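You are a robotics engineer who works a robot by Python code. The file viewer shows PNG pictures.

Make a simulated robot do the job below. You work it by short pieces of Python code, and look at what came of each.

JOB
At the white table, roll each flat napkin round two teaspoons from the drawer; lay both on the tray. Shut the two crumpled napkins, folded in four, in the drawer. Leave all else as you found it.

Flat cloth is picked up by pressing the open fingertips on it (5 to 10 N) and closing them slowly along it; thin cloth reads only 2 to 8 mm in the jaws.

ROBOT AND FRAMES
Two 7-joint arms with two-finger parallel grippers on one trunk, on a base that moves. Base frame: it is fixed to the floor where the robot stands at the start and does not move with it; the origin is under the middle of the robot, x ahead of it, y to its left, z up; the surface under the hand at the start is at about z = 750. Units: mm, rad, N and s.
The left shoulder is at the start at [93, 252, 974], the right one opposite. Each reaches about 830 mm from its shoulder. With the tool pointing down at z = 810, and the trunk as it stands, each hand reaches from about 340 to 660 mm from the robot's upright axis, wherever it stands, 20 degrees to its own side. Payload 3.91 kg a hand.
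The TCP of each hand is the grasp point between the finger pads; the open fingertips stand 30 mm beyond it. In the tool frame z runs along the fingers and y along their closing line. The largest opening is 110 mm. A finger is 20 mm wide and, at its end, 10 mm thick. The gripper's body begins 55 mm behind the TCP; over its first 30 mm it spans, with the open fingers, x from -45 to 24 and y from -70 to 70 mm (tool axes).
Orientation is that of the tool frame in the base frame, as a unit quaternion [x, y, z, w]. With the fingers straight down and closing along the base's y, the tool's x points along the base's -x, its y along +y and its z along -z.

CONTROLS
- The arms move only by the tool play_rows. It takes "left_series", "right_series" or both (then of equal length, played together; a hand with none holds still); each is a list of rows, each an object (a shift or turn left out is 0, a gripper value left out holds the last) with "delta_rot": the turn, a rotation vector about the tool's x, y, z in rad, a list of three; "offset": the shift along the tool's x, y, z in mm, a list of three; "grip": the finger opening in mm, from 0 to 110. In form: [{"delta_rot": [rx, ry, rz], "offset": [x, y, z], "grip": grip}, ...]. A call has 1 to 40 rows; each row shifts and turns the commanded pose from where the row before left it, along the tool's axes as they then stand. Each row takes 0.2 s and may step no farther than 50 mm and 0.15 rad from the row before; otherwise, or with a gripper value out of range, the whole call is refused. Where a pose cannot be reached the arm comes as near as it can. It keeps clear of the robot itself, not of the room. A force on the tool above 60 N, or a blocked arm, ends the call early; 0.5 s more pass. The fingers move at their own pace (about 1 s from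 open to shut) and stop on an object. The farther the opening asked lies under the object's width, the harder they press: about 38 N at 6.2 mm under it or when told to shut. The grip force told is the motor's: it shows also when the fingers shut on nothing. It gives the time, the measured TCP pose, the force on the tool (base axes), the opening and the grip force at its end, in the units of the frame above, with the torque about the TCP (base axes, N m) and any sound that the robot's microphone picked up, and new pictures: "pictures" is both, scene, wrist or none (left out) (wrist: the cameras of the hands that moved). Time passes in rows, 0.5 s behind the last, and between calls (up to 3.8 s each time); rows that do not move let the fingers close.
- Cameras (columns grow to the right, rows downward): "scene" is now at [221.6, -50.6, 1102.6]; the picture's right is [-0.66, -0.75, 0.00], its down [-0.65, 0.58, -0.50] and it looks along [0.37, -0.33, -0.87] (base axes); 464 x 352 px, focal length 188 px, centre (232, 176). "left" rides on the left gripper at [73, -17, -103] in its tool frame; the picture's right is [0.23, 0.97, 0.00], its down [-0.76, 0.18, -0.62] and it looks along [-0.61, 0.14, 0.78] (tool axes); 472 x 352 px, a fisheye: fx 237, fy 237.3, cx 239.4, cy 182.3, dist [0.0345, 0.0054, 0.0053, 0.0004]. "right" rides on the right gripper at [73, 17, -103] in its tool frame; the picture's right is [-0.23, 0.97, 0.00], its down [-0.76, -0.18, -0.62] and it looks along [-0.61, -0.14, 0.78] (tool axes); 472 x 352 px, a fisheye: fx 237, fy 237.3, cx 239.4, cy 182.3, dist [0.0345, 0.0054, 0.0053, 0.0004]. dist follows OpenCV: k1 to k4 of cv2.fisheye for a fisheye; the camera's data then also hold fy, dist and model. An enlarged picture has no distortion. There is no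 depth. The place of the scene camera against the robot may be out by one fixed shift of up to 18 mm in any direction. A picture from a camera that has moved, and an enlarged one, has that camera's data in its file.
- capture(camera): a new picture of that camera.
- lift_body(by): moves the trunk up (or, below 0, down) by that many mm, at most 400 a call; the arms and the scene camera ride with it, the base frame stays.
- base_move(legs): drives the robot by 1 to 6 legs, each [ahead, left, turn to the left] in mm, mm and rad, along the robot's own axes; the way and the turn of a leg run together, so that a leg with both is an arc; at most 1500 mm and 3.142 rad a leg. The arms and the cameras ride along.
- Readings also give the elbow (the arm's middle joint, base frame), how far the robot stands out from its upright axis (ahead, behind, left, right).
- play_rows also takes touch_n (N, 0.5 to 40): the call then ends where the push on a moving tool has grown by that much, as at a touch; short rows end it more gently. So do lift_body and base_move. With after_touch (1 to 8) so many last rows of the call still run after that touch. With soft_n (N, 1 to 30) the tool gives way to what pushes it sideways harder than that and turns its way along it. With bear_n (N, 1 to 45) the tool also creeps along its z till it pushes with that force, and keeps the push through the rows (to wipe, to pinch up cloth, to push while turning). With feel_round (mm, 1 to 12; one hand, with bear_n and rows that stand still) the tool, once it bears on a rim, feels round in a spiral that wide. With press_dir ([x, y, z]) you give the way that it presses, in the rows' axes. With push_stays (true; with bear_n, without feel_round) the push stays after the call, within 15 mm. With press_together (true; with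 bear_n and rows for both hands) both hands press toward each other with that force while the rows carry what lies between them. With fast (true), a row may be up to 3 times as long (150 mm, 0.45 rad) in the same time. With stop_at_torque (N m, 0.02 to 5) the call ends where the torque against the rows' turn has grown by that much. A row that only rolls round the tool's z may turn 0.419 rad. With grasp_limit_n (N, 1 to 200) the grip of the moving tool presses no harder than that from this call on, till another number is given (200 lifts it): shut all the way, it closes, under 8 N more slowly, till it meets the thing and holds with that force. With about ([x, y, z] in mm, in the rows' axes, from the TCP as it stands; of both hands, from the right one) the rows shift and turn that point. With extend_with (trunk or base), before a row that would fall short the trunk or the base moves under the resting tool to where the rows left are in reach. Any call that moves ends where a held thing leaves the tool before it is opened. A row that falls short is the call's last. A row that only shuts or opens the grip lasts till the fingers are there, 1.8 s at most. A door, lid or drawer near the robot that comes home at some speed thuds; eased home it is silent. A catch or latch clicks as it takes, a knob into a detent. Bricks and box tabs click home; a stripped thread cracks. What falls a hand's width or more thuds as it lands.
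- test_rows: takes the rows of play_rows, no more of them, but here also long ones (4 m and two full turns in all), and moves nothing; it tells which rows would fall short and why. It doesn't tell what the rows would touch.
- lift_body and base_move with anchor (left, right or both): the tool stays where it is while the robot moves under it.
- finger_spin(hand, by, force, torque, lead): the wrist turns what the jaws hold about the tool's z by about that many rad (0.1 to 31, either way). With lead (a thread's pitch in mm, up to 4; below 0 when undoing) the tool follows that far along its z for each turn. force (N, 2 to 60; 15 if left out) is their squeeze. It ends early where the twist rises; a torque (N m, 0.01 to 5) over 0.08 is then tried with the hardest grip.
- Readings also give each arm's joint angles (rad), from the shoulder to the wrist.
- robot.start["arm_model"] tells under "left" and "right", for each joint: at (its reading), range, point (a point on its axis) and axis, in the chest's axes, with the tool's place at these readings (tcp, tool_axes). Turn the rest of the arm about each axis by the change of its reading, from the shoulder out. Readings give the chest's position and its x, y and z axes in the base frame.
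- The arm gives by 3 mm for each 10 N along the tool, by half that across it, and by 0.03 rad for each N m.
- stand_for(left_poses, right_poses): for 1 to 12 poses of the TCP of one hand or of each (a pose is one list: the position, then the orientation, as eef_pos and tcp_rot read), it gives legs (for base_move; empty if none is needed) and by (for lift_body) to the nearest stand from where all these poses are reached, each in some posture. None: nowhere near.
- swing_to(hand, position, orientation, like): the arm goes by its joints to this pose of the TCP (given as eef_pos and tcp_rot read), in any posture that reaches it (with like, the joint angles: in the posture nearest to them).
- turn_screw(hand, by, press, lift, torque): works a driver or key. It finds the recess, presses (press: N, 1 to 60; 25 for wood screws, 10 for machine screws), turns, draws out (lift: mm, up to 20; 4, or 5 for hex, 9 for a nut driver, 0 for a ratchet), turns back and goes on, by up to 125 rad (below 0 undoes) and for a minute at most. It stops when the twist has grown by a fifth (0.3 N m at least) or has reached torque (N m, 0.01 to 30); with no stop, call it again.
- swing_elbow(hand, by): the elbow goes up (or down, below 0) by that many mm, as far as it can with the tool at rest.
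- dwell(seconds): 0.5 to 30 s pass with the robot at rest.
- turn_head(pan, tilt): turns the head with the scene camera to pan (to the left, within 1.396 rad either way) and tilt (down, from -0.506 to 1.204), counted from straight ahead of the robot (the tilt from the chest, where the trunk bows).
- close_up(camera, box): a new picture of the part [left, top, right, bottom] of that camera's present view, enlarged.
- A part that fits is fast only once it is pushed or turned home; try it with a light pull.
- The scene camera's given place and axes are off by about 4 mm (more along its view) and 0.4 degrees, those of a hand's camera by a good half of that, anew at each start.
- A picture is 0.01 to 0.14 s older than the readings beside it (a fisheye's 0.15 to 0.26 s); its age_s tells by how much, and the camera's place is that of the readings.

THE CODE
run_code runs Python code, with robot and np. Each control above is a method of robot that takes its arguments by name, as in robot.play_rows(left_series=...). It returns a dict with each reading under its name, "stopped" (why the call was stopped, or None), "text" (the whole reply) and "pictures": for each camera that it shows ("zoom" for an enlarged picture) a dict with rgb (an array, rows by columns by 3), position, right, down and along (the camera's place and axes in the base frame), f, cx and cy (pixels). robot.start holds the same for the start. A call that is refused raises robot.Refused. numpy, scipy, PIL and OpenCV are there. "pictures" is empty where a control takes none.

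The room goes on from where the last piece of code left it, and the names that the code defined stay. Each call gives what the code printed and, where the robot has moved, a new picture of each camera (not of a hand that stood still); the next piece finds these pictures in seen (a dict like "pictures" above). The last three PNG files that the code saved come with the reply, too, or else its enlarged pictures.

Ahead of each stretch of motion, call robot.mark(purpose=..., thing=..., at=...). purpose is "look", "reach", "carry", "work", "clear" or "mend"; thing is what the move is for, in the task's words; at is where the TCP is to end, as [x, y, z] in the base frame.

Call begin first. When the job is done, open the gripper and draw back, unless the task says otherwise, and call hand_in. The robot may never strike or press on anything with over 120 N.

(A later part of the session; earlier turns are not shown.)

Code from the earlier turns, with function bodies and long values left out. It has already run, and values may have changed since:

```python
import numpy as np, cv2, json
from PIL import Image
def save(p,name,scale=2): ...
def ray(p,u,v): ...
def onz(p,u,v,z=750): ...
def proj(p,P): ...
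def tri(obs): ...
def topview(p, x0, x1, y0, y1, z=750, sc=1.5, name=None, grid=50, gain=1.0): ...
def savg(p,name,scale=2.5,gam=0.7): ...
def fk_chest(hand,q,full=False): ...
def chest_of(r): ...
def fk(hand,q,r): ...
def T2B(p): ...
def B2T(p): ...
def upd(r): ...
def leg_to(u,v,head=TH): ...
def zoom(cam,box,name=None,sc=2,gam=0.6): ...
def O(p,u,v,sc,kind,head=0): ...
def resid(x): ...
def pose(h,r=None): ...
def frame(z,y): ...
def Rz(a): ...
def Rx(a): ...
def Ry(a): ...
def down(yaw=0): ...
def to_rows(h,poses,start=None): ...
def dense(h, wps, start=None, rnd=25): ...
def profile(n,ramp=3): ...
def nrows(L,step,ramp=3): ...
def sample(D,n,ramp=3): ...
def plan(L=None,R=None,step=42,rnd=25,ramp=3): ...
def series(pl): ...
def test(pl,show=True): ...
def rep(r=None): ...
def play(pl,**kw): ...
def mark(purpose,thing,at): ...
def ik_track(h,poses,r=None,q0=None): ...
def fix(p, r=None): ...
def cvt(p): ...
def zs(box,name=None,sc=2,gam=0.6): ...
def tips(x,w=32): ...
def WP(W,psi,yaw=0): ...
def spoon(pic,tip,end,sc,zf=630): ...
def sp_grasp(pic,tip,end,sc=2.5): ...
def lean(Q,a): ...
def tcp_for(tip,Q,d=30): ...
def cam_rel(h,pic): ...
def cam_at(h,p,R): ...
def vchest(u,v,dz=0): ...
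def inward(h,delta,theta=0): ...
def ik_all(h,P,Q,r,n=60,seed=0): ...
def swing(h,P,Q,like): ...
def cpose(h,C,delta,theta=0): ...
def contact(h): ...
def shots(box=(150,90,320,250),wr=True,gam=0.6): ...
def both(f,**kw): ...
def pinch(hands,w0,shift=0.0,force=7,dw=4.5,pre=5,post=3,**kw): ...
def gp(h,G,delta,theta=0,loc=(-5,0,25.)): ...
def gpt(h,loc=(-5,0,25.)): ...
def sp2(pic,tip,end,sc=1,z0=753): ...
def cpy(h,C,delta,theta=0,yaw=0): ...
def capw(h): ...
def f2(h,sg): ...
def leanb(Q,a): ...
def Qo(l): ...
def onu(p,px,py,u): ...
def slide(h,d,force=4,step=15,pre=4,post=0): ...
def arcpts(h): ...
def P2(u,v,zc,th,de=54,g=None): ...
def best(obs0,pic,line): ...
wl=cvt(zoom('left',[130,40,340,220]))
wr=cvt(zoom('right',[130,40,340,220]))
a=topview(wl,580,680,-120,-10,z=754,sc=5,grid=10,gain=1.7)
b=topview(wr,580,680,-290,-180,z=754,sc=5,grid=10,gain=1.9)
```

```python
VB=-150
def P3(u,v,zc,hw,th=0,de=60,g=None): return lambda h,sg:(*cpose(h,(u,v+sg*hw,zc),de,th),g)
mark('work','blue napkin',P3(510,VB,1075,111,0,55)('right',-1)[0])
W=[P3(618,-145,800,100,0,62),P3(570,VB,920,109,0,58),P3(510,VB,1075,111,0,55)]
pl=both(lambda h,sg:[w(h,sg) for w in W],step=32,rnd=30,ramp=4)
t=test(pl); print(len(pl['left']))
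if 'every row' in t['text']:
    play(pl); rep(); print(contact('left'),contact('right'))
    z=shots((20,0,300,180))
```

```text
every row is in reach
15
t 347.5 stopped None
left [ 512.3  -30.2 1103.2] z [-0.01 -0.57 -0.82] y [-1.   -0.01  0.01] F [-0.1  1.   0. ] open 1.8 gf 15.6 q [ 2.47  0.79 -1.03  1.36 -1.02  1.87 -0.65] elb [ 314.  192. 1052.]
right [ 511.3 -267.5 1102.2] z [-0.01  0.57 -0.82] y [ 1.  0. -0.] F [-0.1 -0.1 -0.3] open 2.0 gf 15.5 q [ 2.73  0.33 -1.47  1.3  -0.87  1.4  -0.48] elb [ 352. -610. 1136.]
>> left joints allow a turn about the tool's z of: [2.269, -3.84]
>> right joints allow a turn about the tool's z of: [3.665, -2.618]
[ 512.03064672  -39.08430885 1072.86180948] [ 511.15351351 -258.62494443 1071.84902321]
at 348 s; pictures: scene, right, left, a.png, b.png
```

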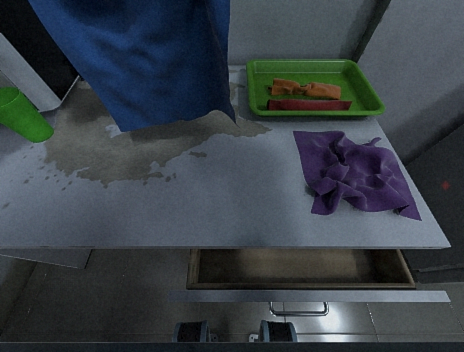

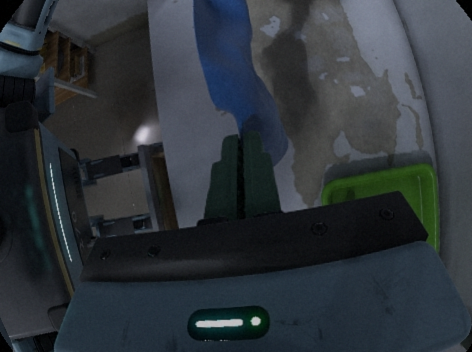

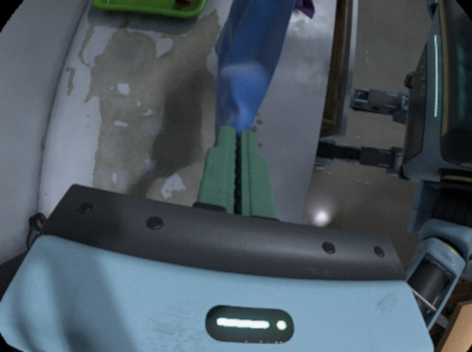

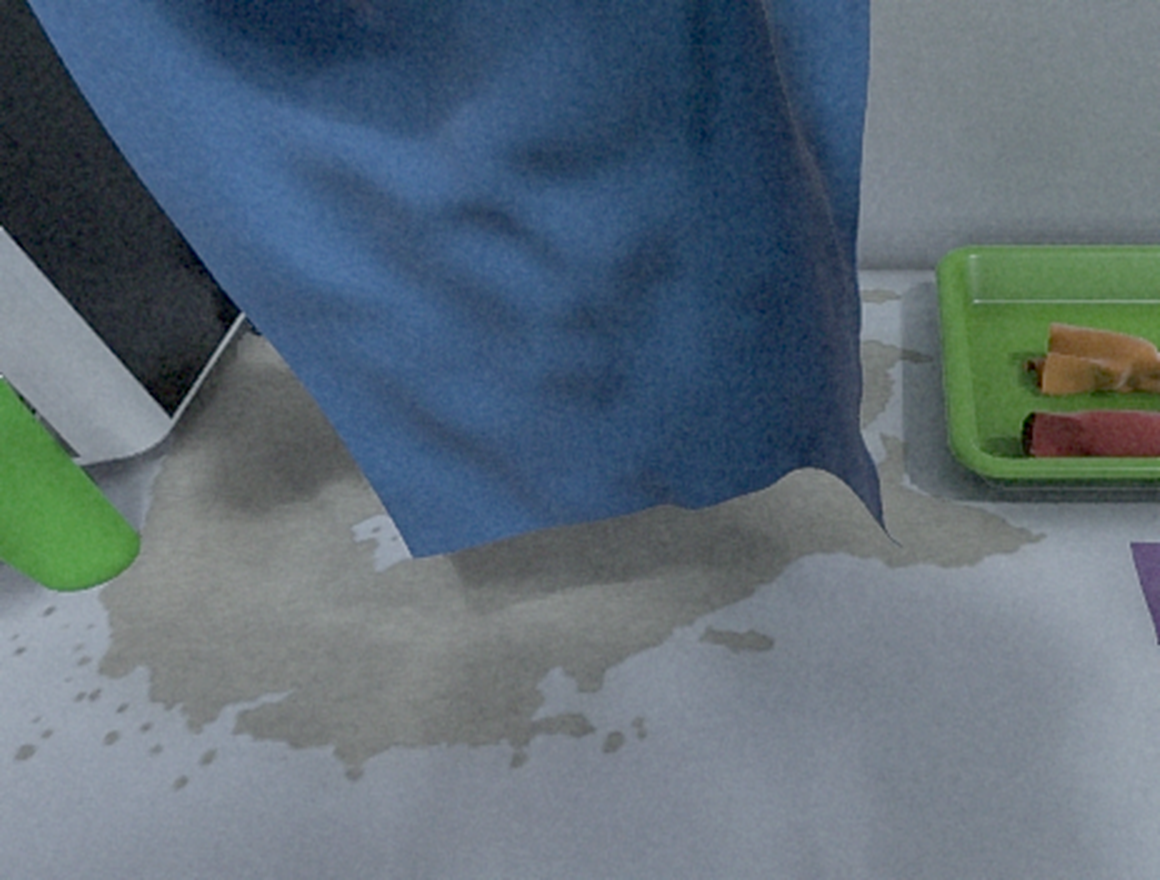

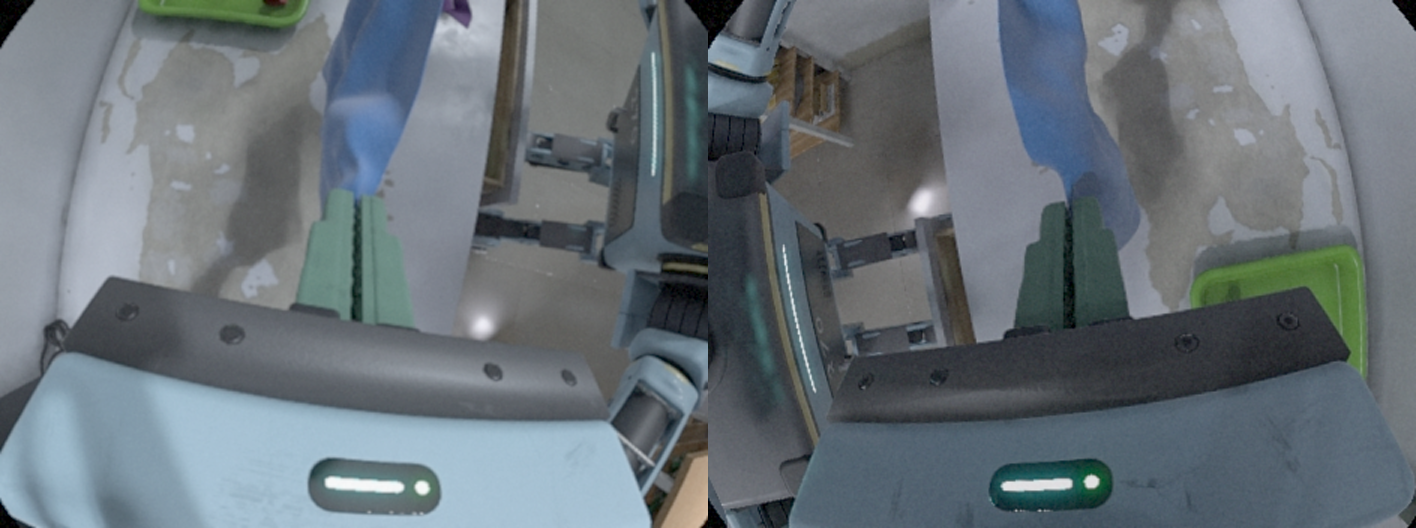

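```python
for u in (495,512,530):
    print(u,[onu(z,a/2.5,b/2.5,u).round(0) for a,b in ((413,557),(670,506),(900,547))])
zl=cvt(zoom('left',[170,0,330,150],'a.png',2,0.55)); zr=cvt(zoom('right',[160,0,330,175],'b.png',2,0.5))
```

```text
495 [array([495., -58., 834.]), array([ 495., -183.,  864.]), array([ 495., -283.,  839.])]
512 [array([512., -44., 817.]), array([ 512., -178.,  849.]), array([ 512., -284.,  823.])]
530 [array([530., -29., 799.]), array([ 530., -172.,  833.]), array([ 530., -285.,  805.])]
at 349 s; pictures: a.png, b.png
```

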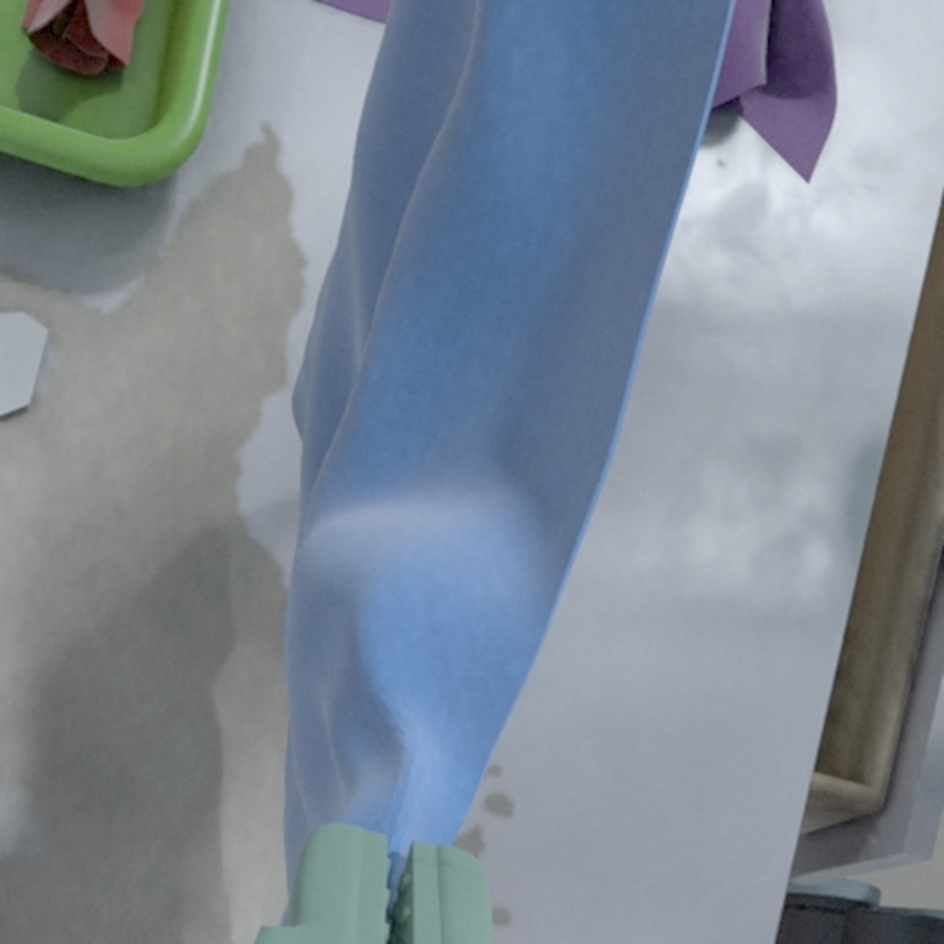

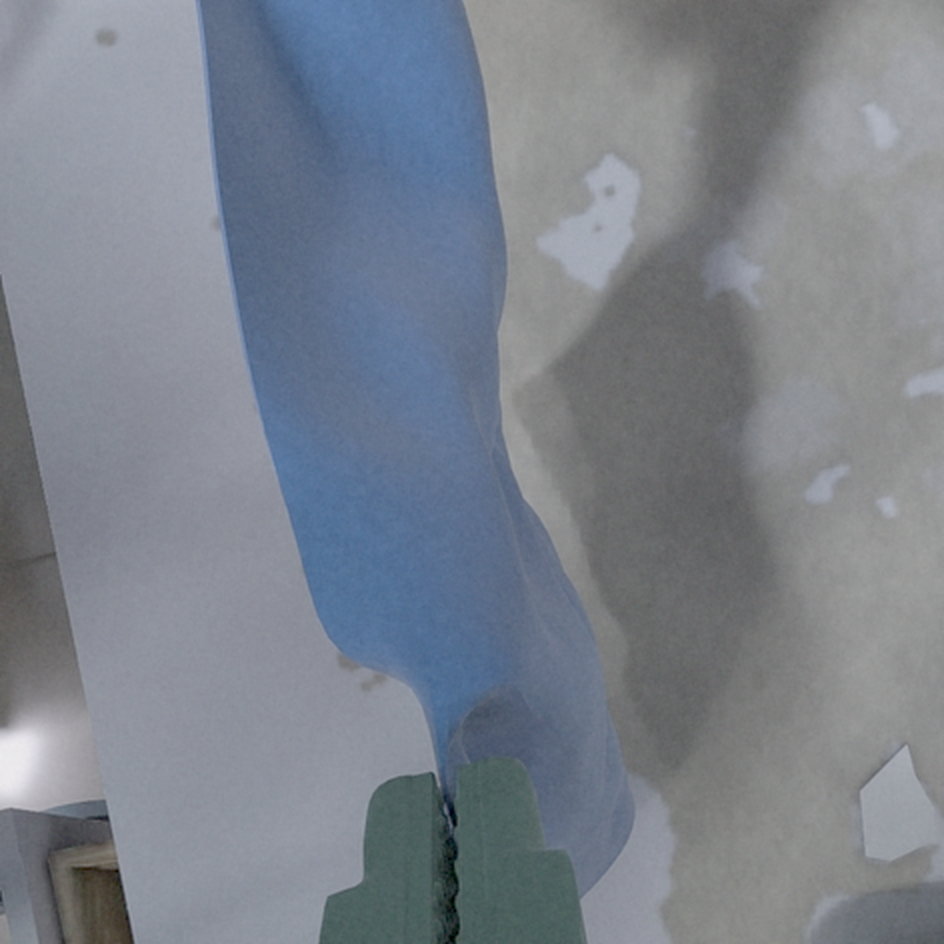

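```python
bl=cvt(zoom('left',[300,30,472,230],'a.png',2,0.5)); br=cvt(zoom('right',[30,90,200,270],'b.png',2,0.45))
sc=cvt(fix(robot.capture(camera='scene')['pictures']['scene']))
print(sc['position'], onz(sc,232,341,669), onz(sc,232,341,724), onz(sc,232,341,600))
```

```text
[ 232.60566001 -272.01941567 1094.22632645] [ 168.17453125 -271.75626347  669.        ] [ 176.50823935 -271.79030034  724.        ] [ 157.71951563 -271.71356268  600.        ]
at 349 s; pictures: a.png, b.png
```

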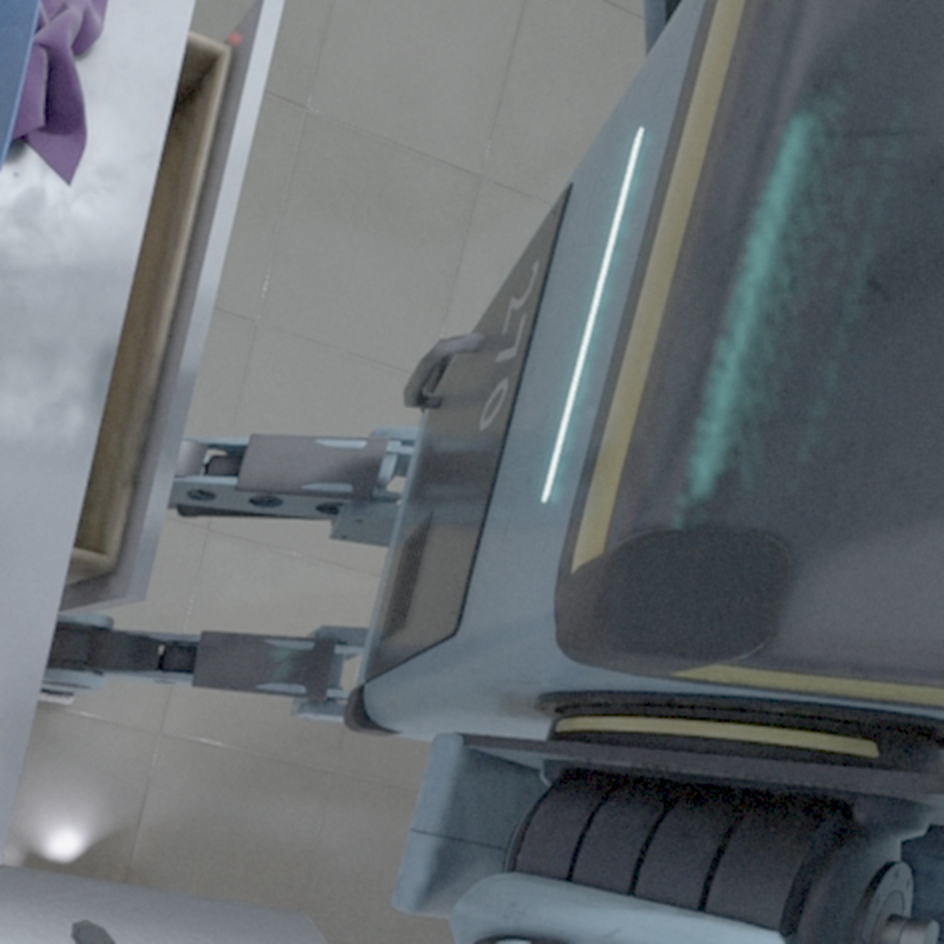

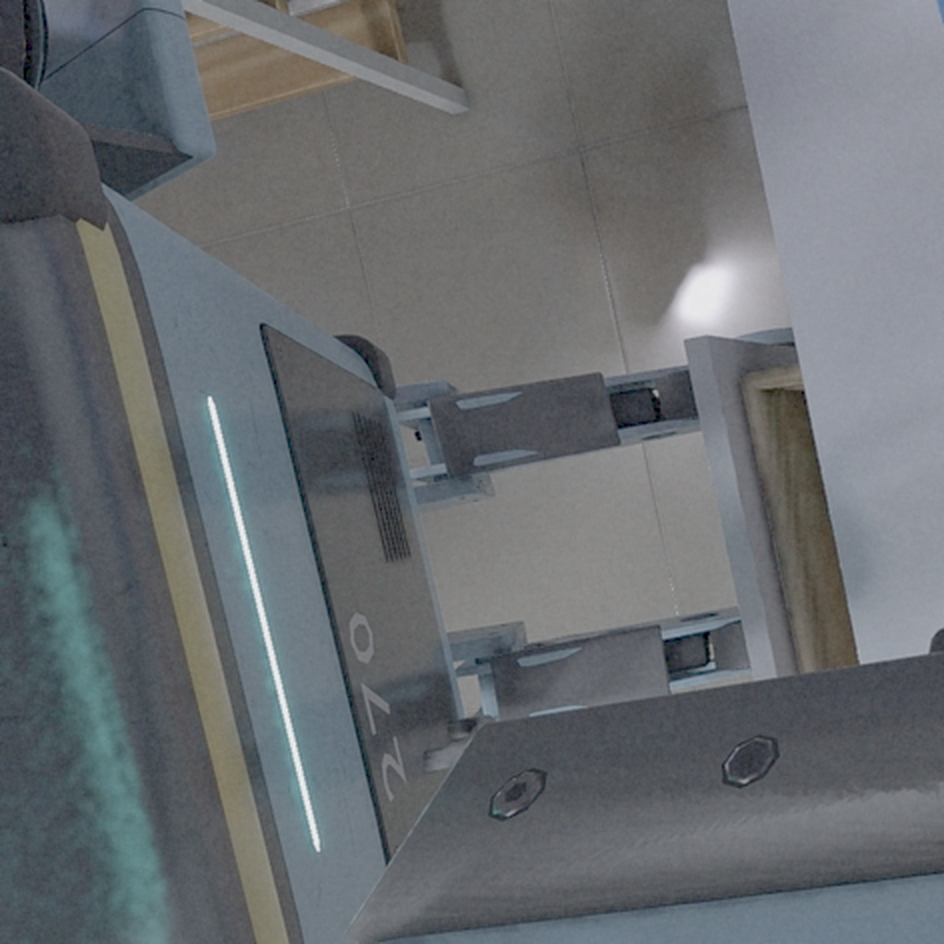

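```python
for nm,l,r_ in (('bumper left',(347,712),(385,360)),('handle',(410,385),(440,765)),('light L',(545,500),(211,398)),('light R',(641,128),(318,850)),('thigh L low outer',(193,686),(601,373)),('thigh L up outer',(330,700),(432,402)),('thigh R low',(243,488),(662,627)),('panel corner L',(142,597),(686,340))):
    X,res=tri([(bl,l[0]/2,l[1]/2),(br,r_[0]/2,r_[1]/2)]); print(nm,X.round(0),np.round(res,1))
```

```text
bumper left [ -38. -121.  670.] [2.9 2.9]
handle [   3. -397.  717.] [11.8 11.8]
light L [ 172. -193.  951.] [2.5 2.5]
light R [ 171. -365.  951.] [3. 3.]
thigh L low outer [  19. -134.  527.] [3.9 3.9]
thigh L up outer [ -86. -141.  596.] [6.9 6.9]
thigh R low [  21. -359.  530.] [9. 9.]
panel corner L [ 226. -164.  729.] [2. 2.]
at 349 s; pictures: none, as the robot has not moved
```

```python
pl=both(lambda h,sg:[P3(478,VB,1045,118,0,55)(h,sg)],step=14,ramp=2)
# reach check of the whole lay-and-fold
W=[P3(478,VB,1045,120,0,55),P3(411,VB,985,120,0,55),P3(305,VB,875,120,0,55),P3(434,VB,768,120,22,55)]
t=test(both(lambda h,sg:[w(h,sg) for w in W],step=30))
play(pl); rep(); print(contact('left'),contact('right'))
z=shots((20,0,300,180))
```

```text
every row is in reach
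t 350.3 stopped None
left [ 478.4  -24.  1074.6] z [ 0.   -0.58 -0.81] y [-1.  0. -0.] F [ 0.2 -1.3  0.5] open 1.8 gf 16.2 q [ 2.39  0.92 -1.    1.59 -0.98  1.8  -0.61] elb [ 289.  223. 1028.]
right [ 478.6 -277.  1075.5] z [-0.    0.57 -0.82] y [ 1.  0. -0.] F [ 0.   2.1 -0.2] open 2.0 gf 15.2 q [ 2.68  0.43 -1.42  1.53 -0.93  1.34 -0.36] elb [ 351. -642. 1118.]
>> left joints allow a turn about the tool's z of: [2.443, -3.84]
>> right joints allow a turn about the tool's z of: [3.491, -2.793]
[ 478.43253837  -33.25905863 1044.36081257] [ 478.44715284 -268.04872779 1045.16531633]
at 351 s; pictures: scene, right, left, a.png, b.png
```

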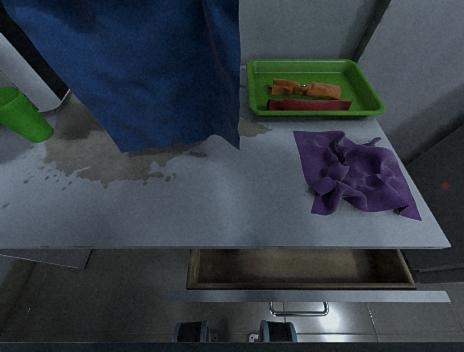

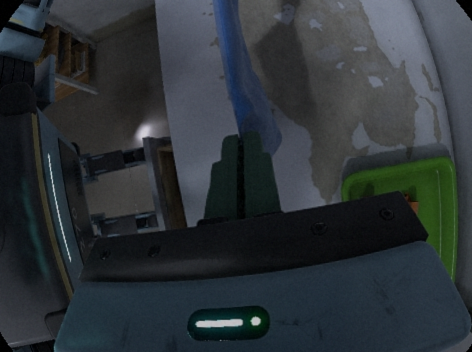

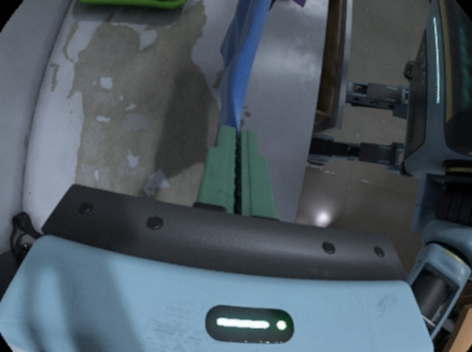

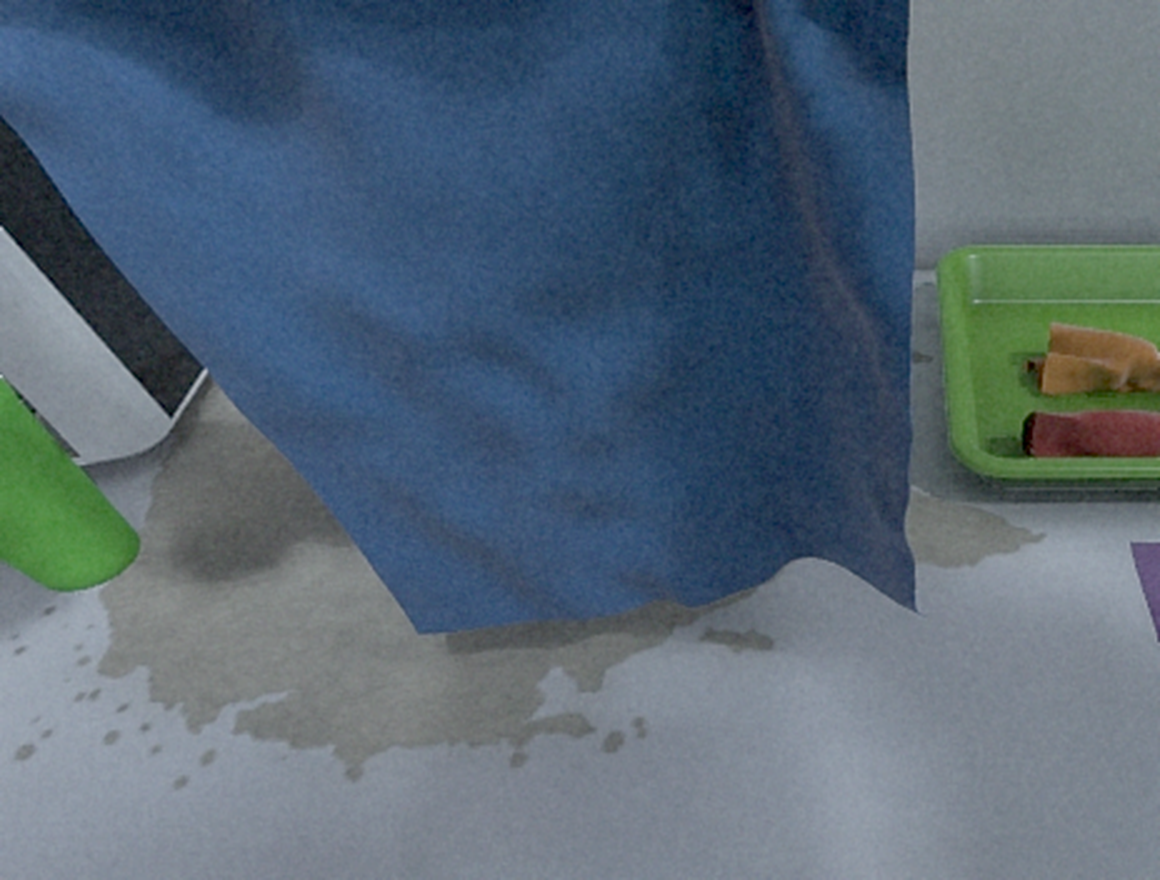

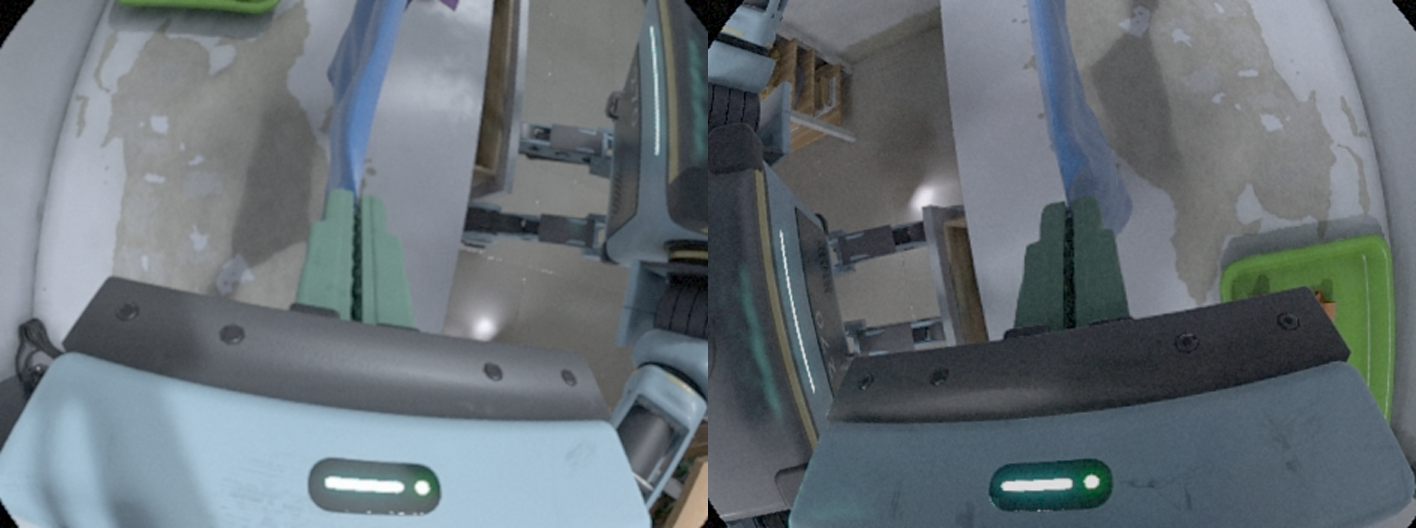

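```python
for u in (465,478,490,505):
    print(u,[onu(z,a/2.5,b/2.5,u).round(0) for a,b in ((419,633),(570,620),(690,606),(810,558),(917,612))])
```

```text
465 [array([465., -61., 815.]), array([ 465., -134.,  824.]), array([ 465., -190.,  833.]), array([ 465., -245.,  862.]), array([ 465., -290.,  829.])]
478 [array([478., -49., 799.]), array([ 478., -126.,  809.]), array([ 478., -185.,  818.]), array([ 478., -243.,  849.]), array([ 478., -291.,  814.])]
490 [array([490., -38., 785.]), array([ 490., -119.,  795.]), array([ 490., -181.,  805.]), array([ 490., -242.,  837.]), array([ 490., -292.,  800.])]
505 [array([505., -25., 767.]), array([ 505., -110.,  777.]), array([ 505., -176.,  788.]), array([ 505., -240.,  822.]), array([ 505., -293.,  783.])]
at 351 s; pictures: none, as the robot has not moved
```

```python
HB=117
W=[P3(468,VB,1018,HB,0,55),P3(440,VB,998,HB,0,55),P3(385,VB,962,HB,0,55)]
pl=both(lambda h,sg:[w(h,sg) for w in W],step=16,rnd=15)
play(pl); rep()
def wshots(gam=0.55):
    ims=[]
    for h in ('left','right'):
        a=np.asarray(robot.capture(camera=h)['pictures'][h]['rgb']).astype(float)/255
        ims.append(cv2.resize((255*a[:240]**gam).astype('uint8'),None,fx=2,fy=2,interpolation=cv2.INTER_CUBIC))
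    Image.fromarray(np.vstack(ims)).save('b.png')
z=zs([0,40,300,260],'a.png',2.2,0.6); wshots()
```

```text
t 354.7 stopped None
left [384.7 -23.6 992.2] z [ 0.   -0.57 -0.82] y [-1. -0. -0.] F [-0.1 -0.5  0.3] open 1.8 gf 16.1 q [ 2.18  1.23 -0.94  2.09 -0.91  1.58 -0.54] elb [207. 280. 987.]
right [ 385.3 -275.8  991.9] z [ 0.    0.57 -0.82] y [1. 0. 0.] F [-0.3  1.5 -0.2] open 2.0 gf 16.3 q [ 2.65  0.57 -1.48  2.04 -1.07  1.08 -0.07] elb [ 339. -685. 1099.]
>> left joints allow a turn about the tool's z of: [2.618, -3.665]
>> right joints allow a turn about the tool's z of: [3.142, -3.142]
at 355 s; pictures: scene, right, left, a.png, b.png
```

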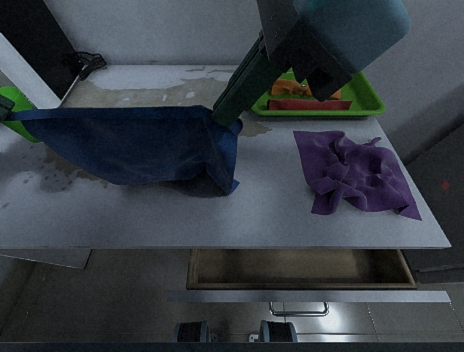

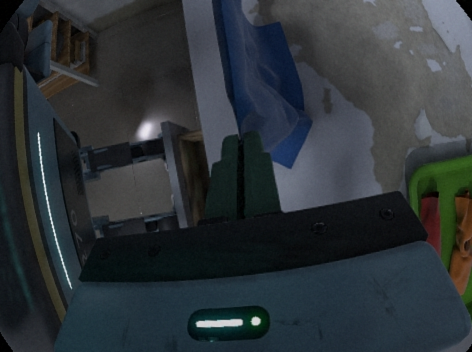

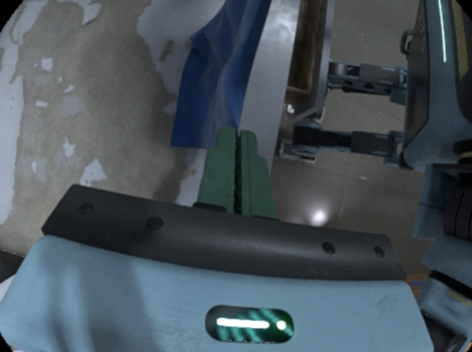

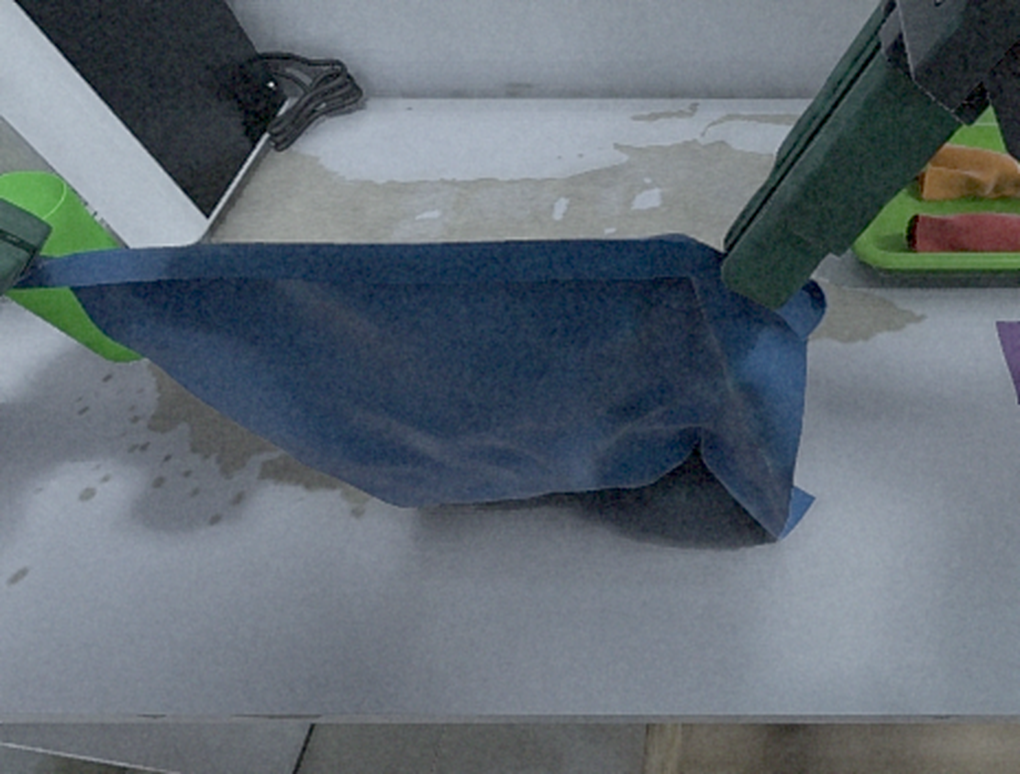

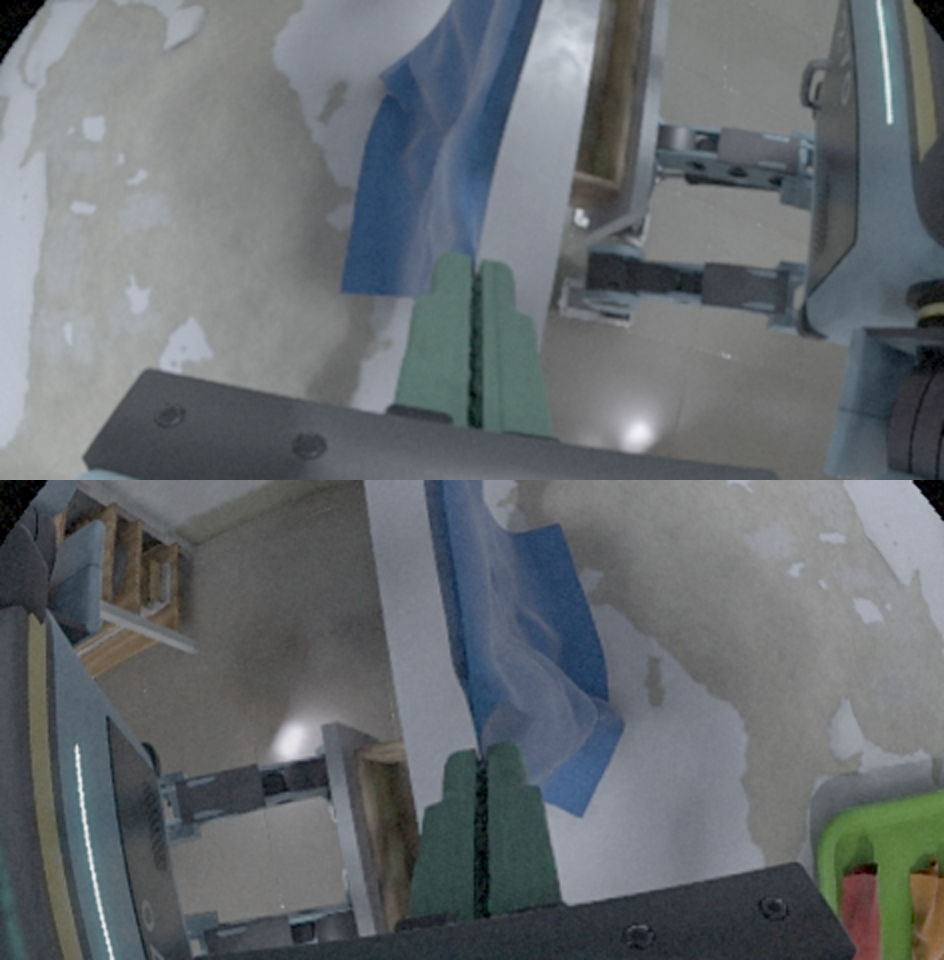

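```python
zr=cvt(zoom('right',[200,0,350,185],'b.png',2,0.45))
topview(zr,340,540,-330,0,z=754,sc=3,name='a.png',grid=20,gain=2.2)
z5=zs([150,90,260,215],'c.png',2,0.45)
```

```text
at 355 s; pictures: b.png, a.png, c.png
```

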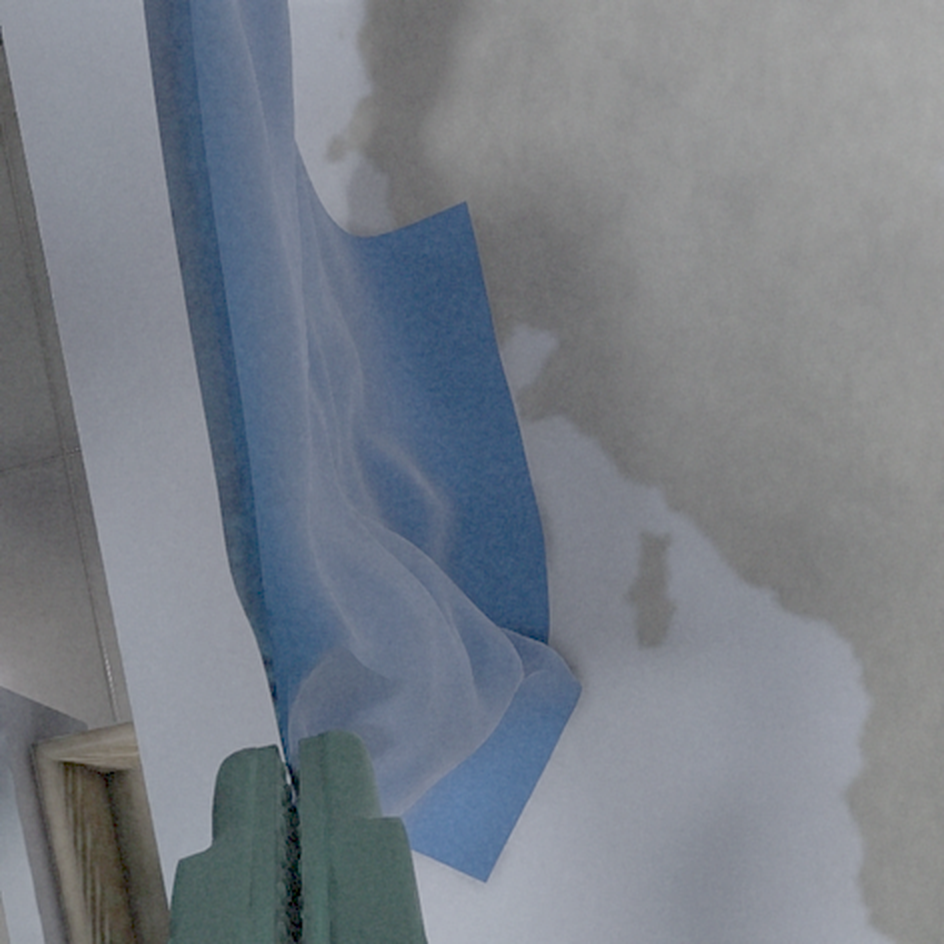

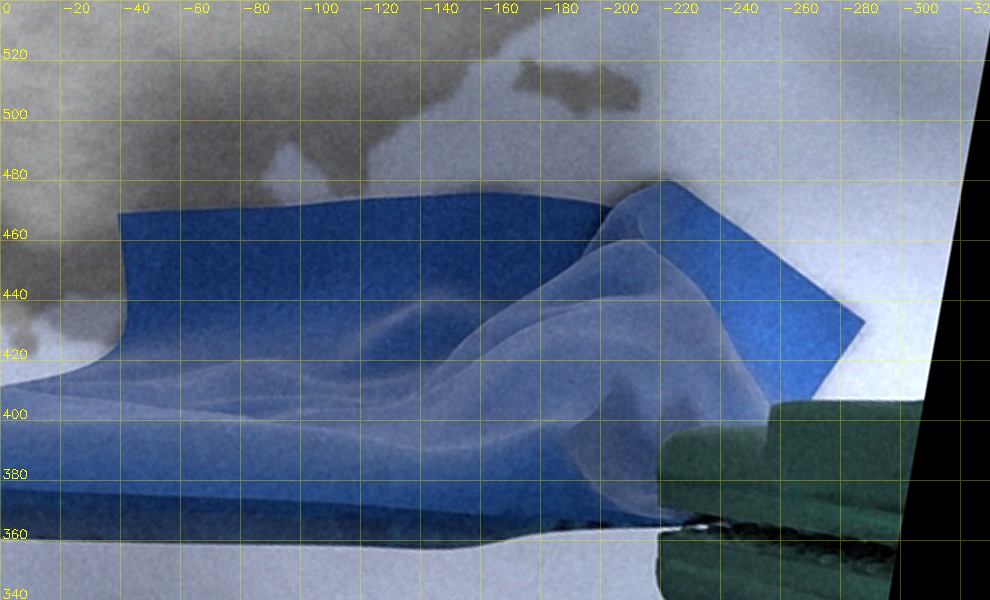

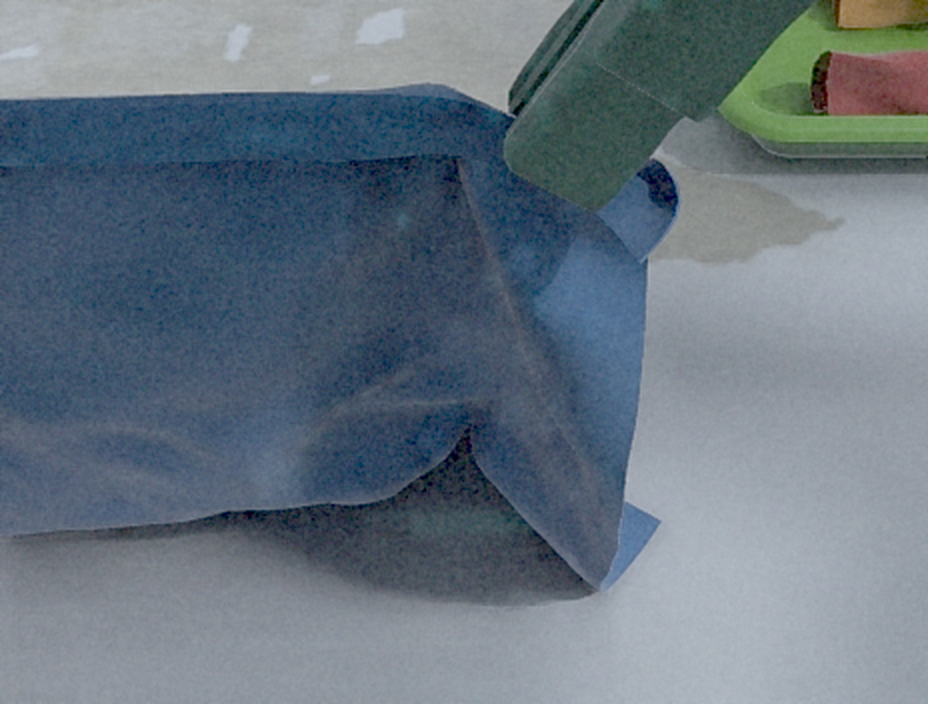

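```python
W=[P3(335,VB,925,HB,2,55),P3(292,VB,876,HB,8,55)]
pl=both(lambda h,sg:[w(h,sg) for w in W],step=16,rnd=15)
t=test(pl)
if 'every row' in t['text']:
    play(pl); rep()
    z=zs([0,100,300,330],'c.png',2.2,0.6); wshots()
    wl=capw('left'); wr=capw('right')
    a=topview(wl,300,500,-320,10,z=754,sc=2.6,grid=20,gain=1.8); b=topview(wr,300,500,-320,10,z=754,sc=2.6,grid=20,gain=2.2)
    Image.fromarray(np.vstack([a,b])).save('a.png')
```

```text
every row is in reach
t 357.5 stopped None
left [296.4 -24.1 905.8] z [-0.11 -0.58 -0.81] y [-0.99 -0.    0.14] F [0.1 0.4 0.3] open 1.8 gf 16.4 q [ 1.98  1.52 -0.99  2.42 -0.85  1.38 -0.58] elb [116. 306. 981.]
right [ 296.3 -274.9  905.7] z [-0.11  0.58 -0.81] y [ 0.99 -0.01 -0.14] F [-0.2  0.9 -0.2] open 2.0 gf 15.4 q [ 2.58  0.6  -1.59  2.37 -1.23  0.86  0.23] elb [ 345. -691. 1076.]
>> left joints allow a turn about the tool's z of: [2.443, -3.491]
>> right joints allow a turn about the tool's z of: [2.967, -1.222]
at 358 s; pictures: scene, right, left, c.png, b.png, a.png
```

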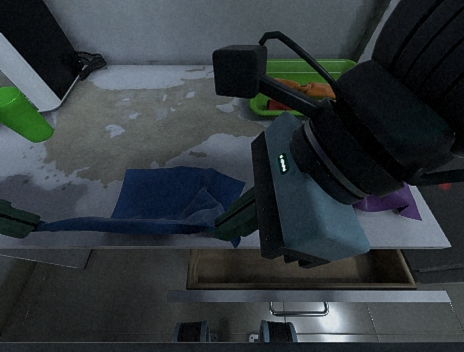

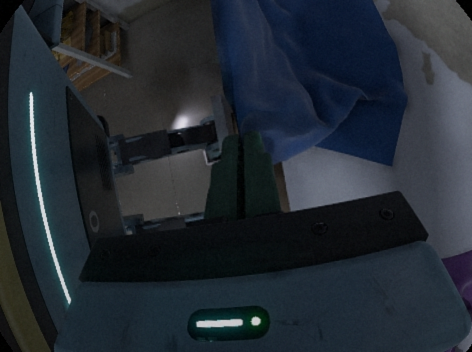

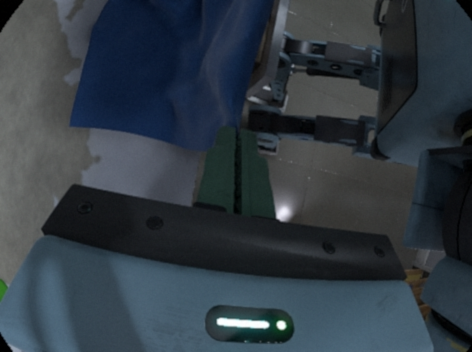

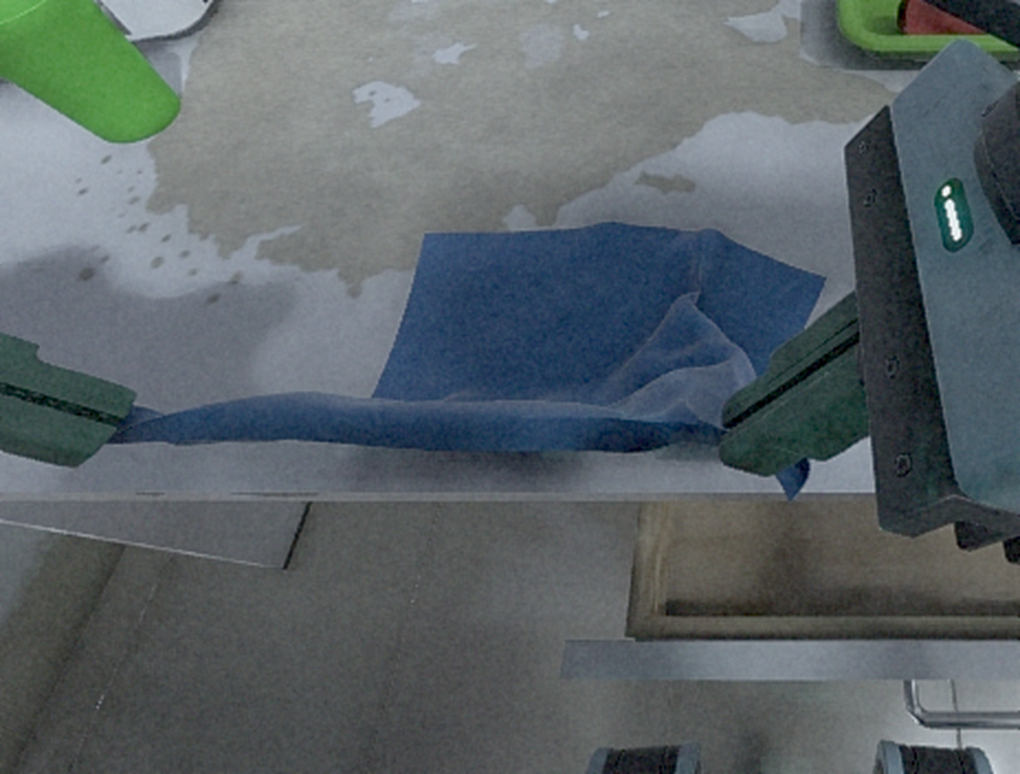

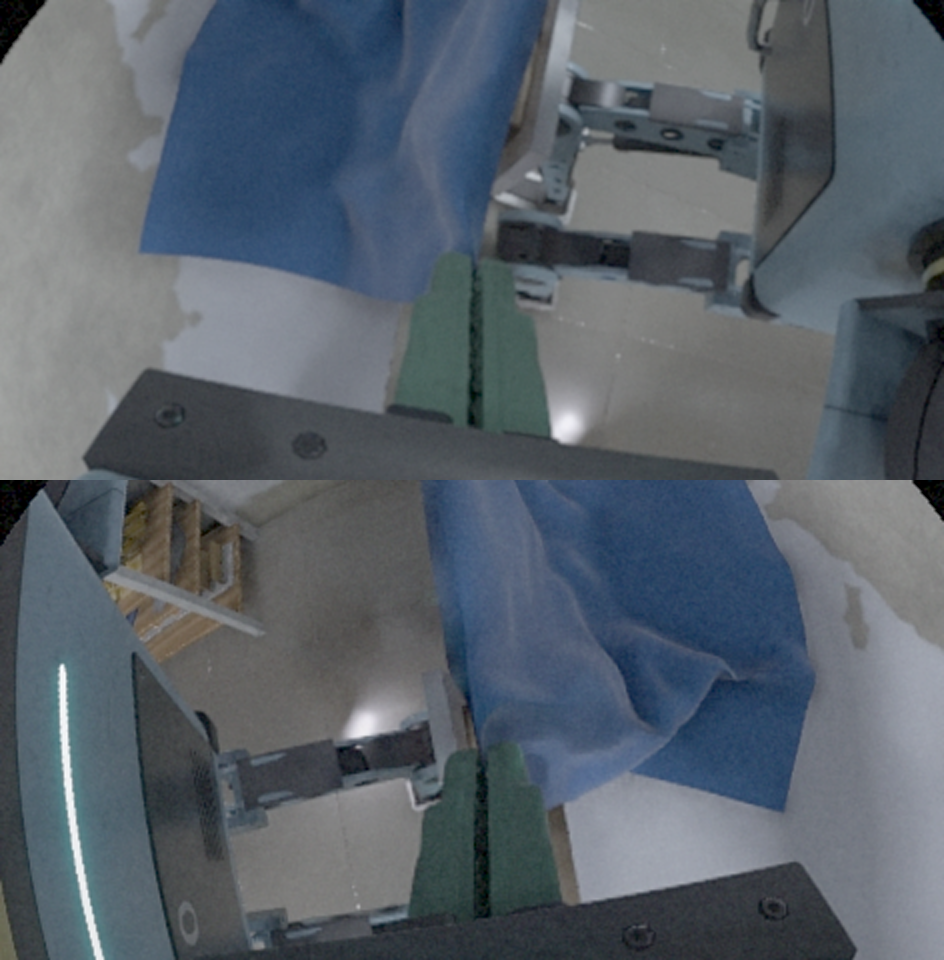

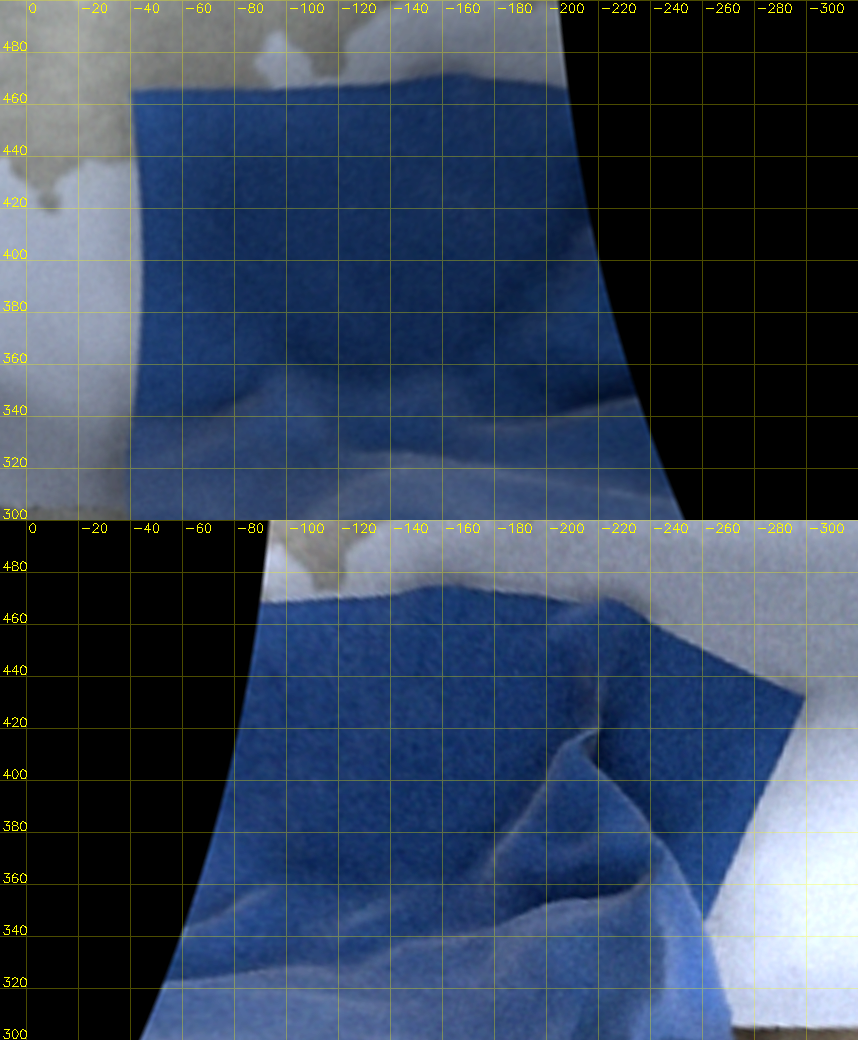

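```python
VB2=-177
W=[P3(315,-168,872,HB,11,55),P3(365,VB2,846,HB,16,54),P3(420,VB2,800,HB,21,52),P3(444,VB2,774,HB,22,52)]
pl=both(lambda h,sg:[w(h,sg) for w in W],step=18,rnd=15)
t=test(pl)
if 'every row' in t['text']:
    play(pl); rep(); print(contact('left'),contact('right'))
    z=zs([70,120,290,280],'c.png',2.4,0.55); wshots()
    topview(z,290,510,-350,0,z=756,sc=2.8,name='a.png',grid=20,gain=2.2)
```

```text
every row is in reach
t 360.9 stopped None
left [455.4 -49.8 801.2] z [-0.29 -0.62 -0.73] y [-0.93  0.    0.37] F [-0.3  0.1  0.2] open 1.8 gf 16.0 q [ 1.88  1.03 -1.23  1.78 -1.01  1.45 -0.74] elb [260. 245. 919.]
right [ 454.8 -304.4  802. ] z [-0.3   0.61 -0.73] y [ 0.93  0.   -0.37] F [-0.5  1.7  0.1] open 2.0 gf 15.7 q [ 2.19  0.59 -1.63  1.76 -0.98  1.05 -0.47] elb [ 364. -691.  964.]
>> left joints allow a turn about the tool's z of: [2.269, -3.84]
>> right joints allow a turn about the tool's z of: [4.363, -2.618]
[444.27951991 -60.40740693 773.53195616] [ 443.6341635  -293.87252617  774.34516768]
at 361 s; pictures: scene, right, left, c.png, b.png, a.png
```

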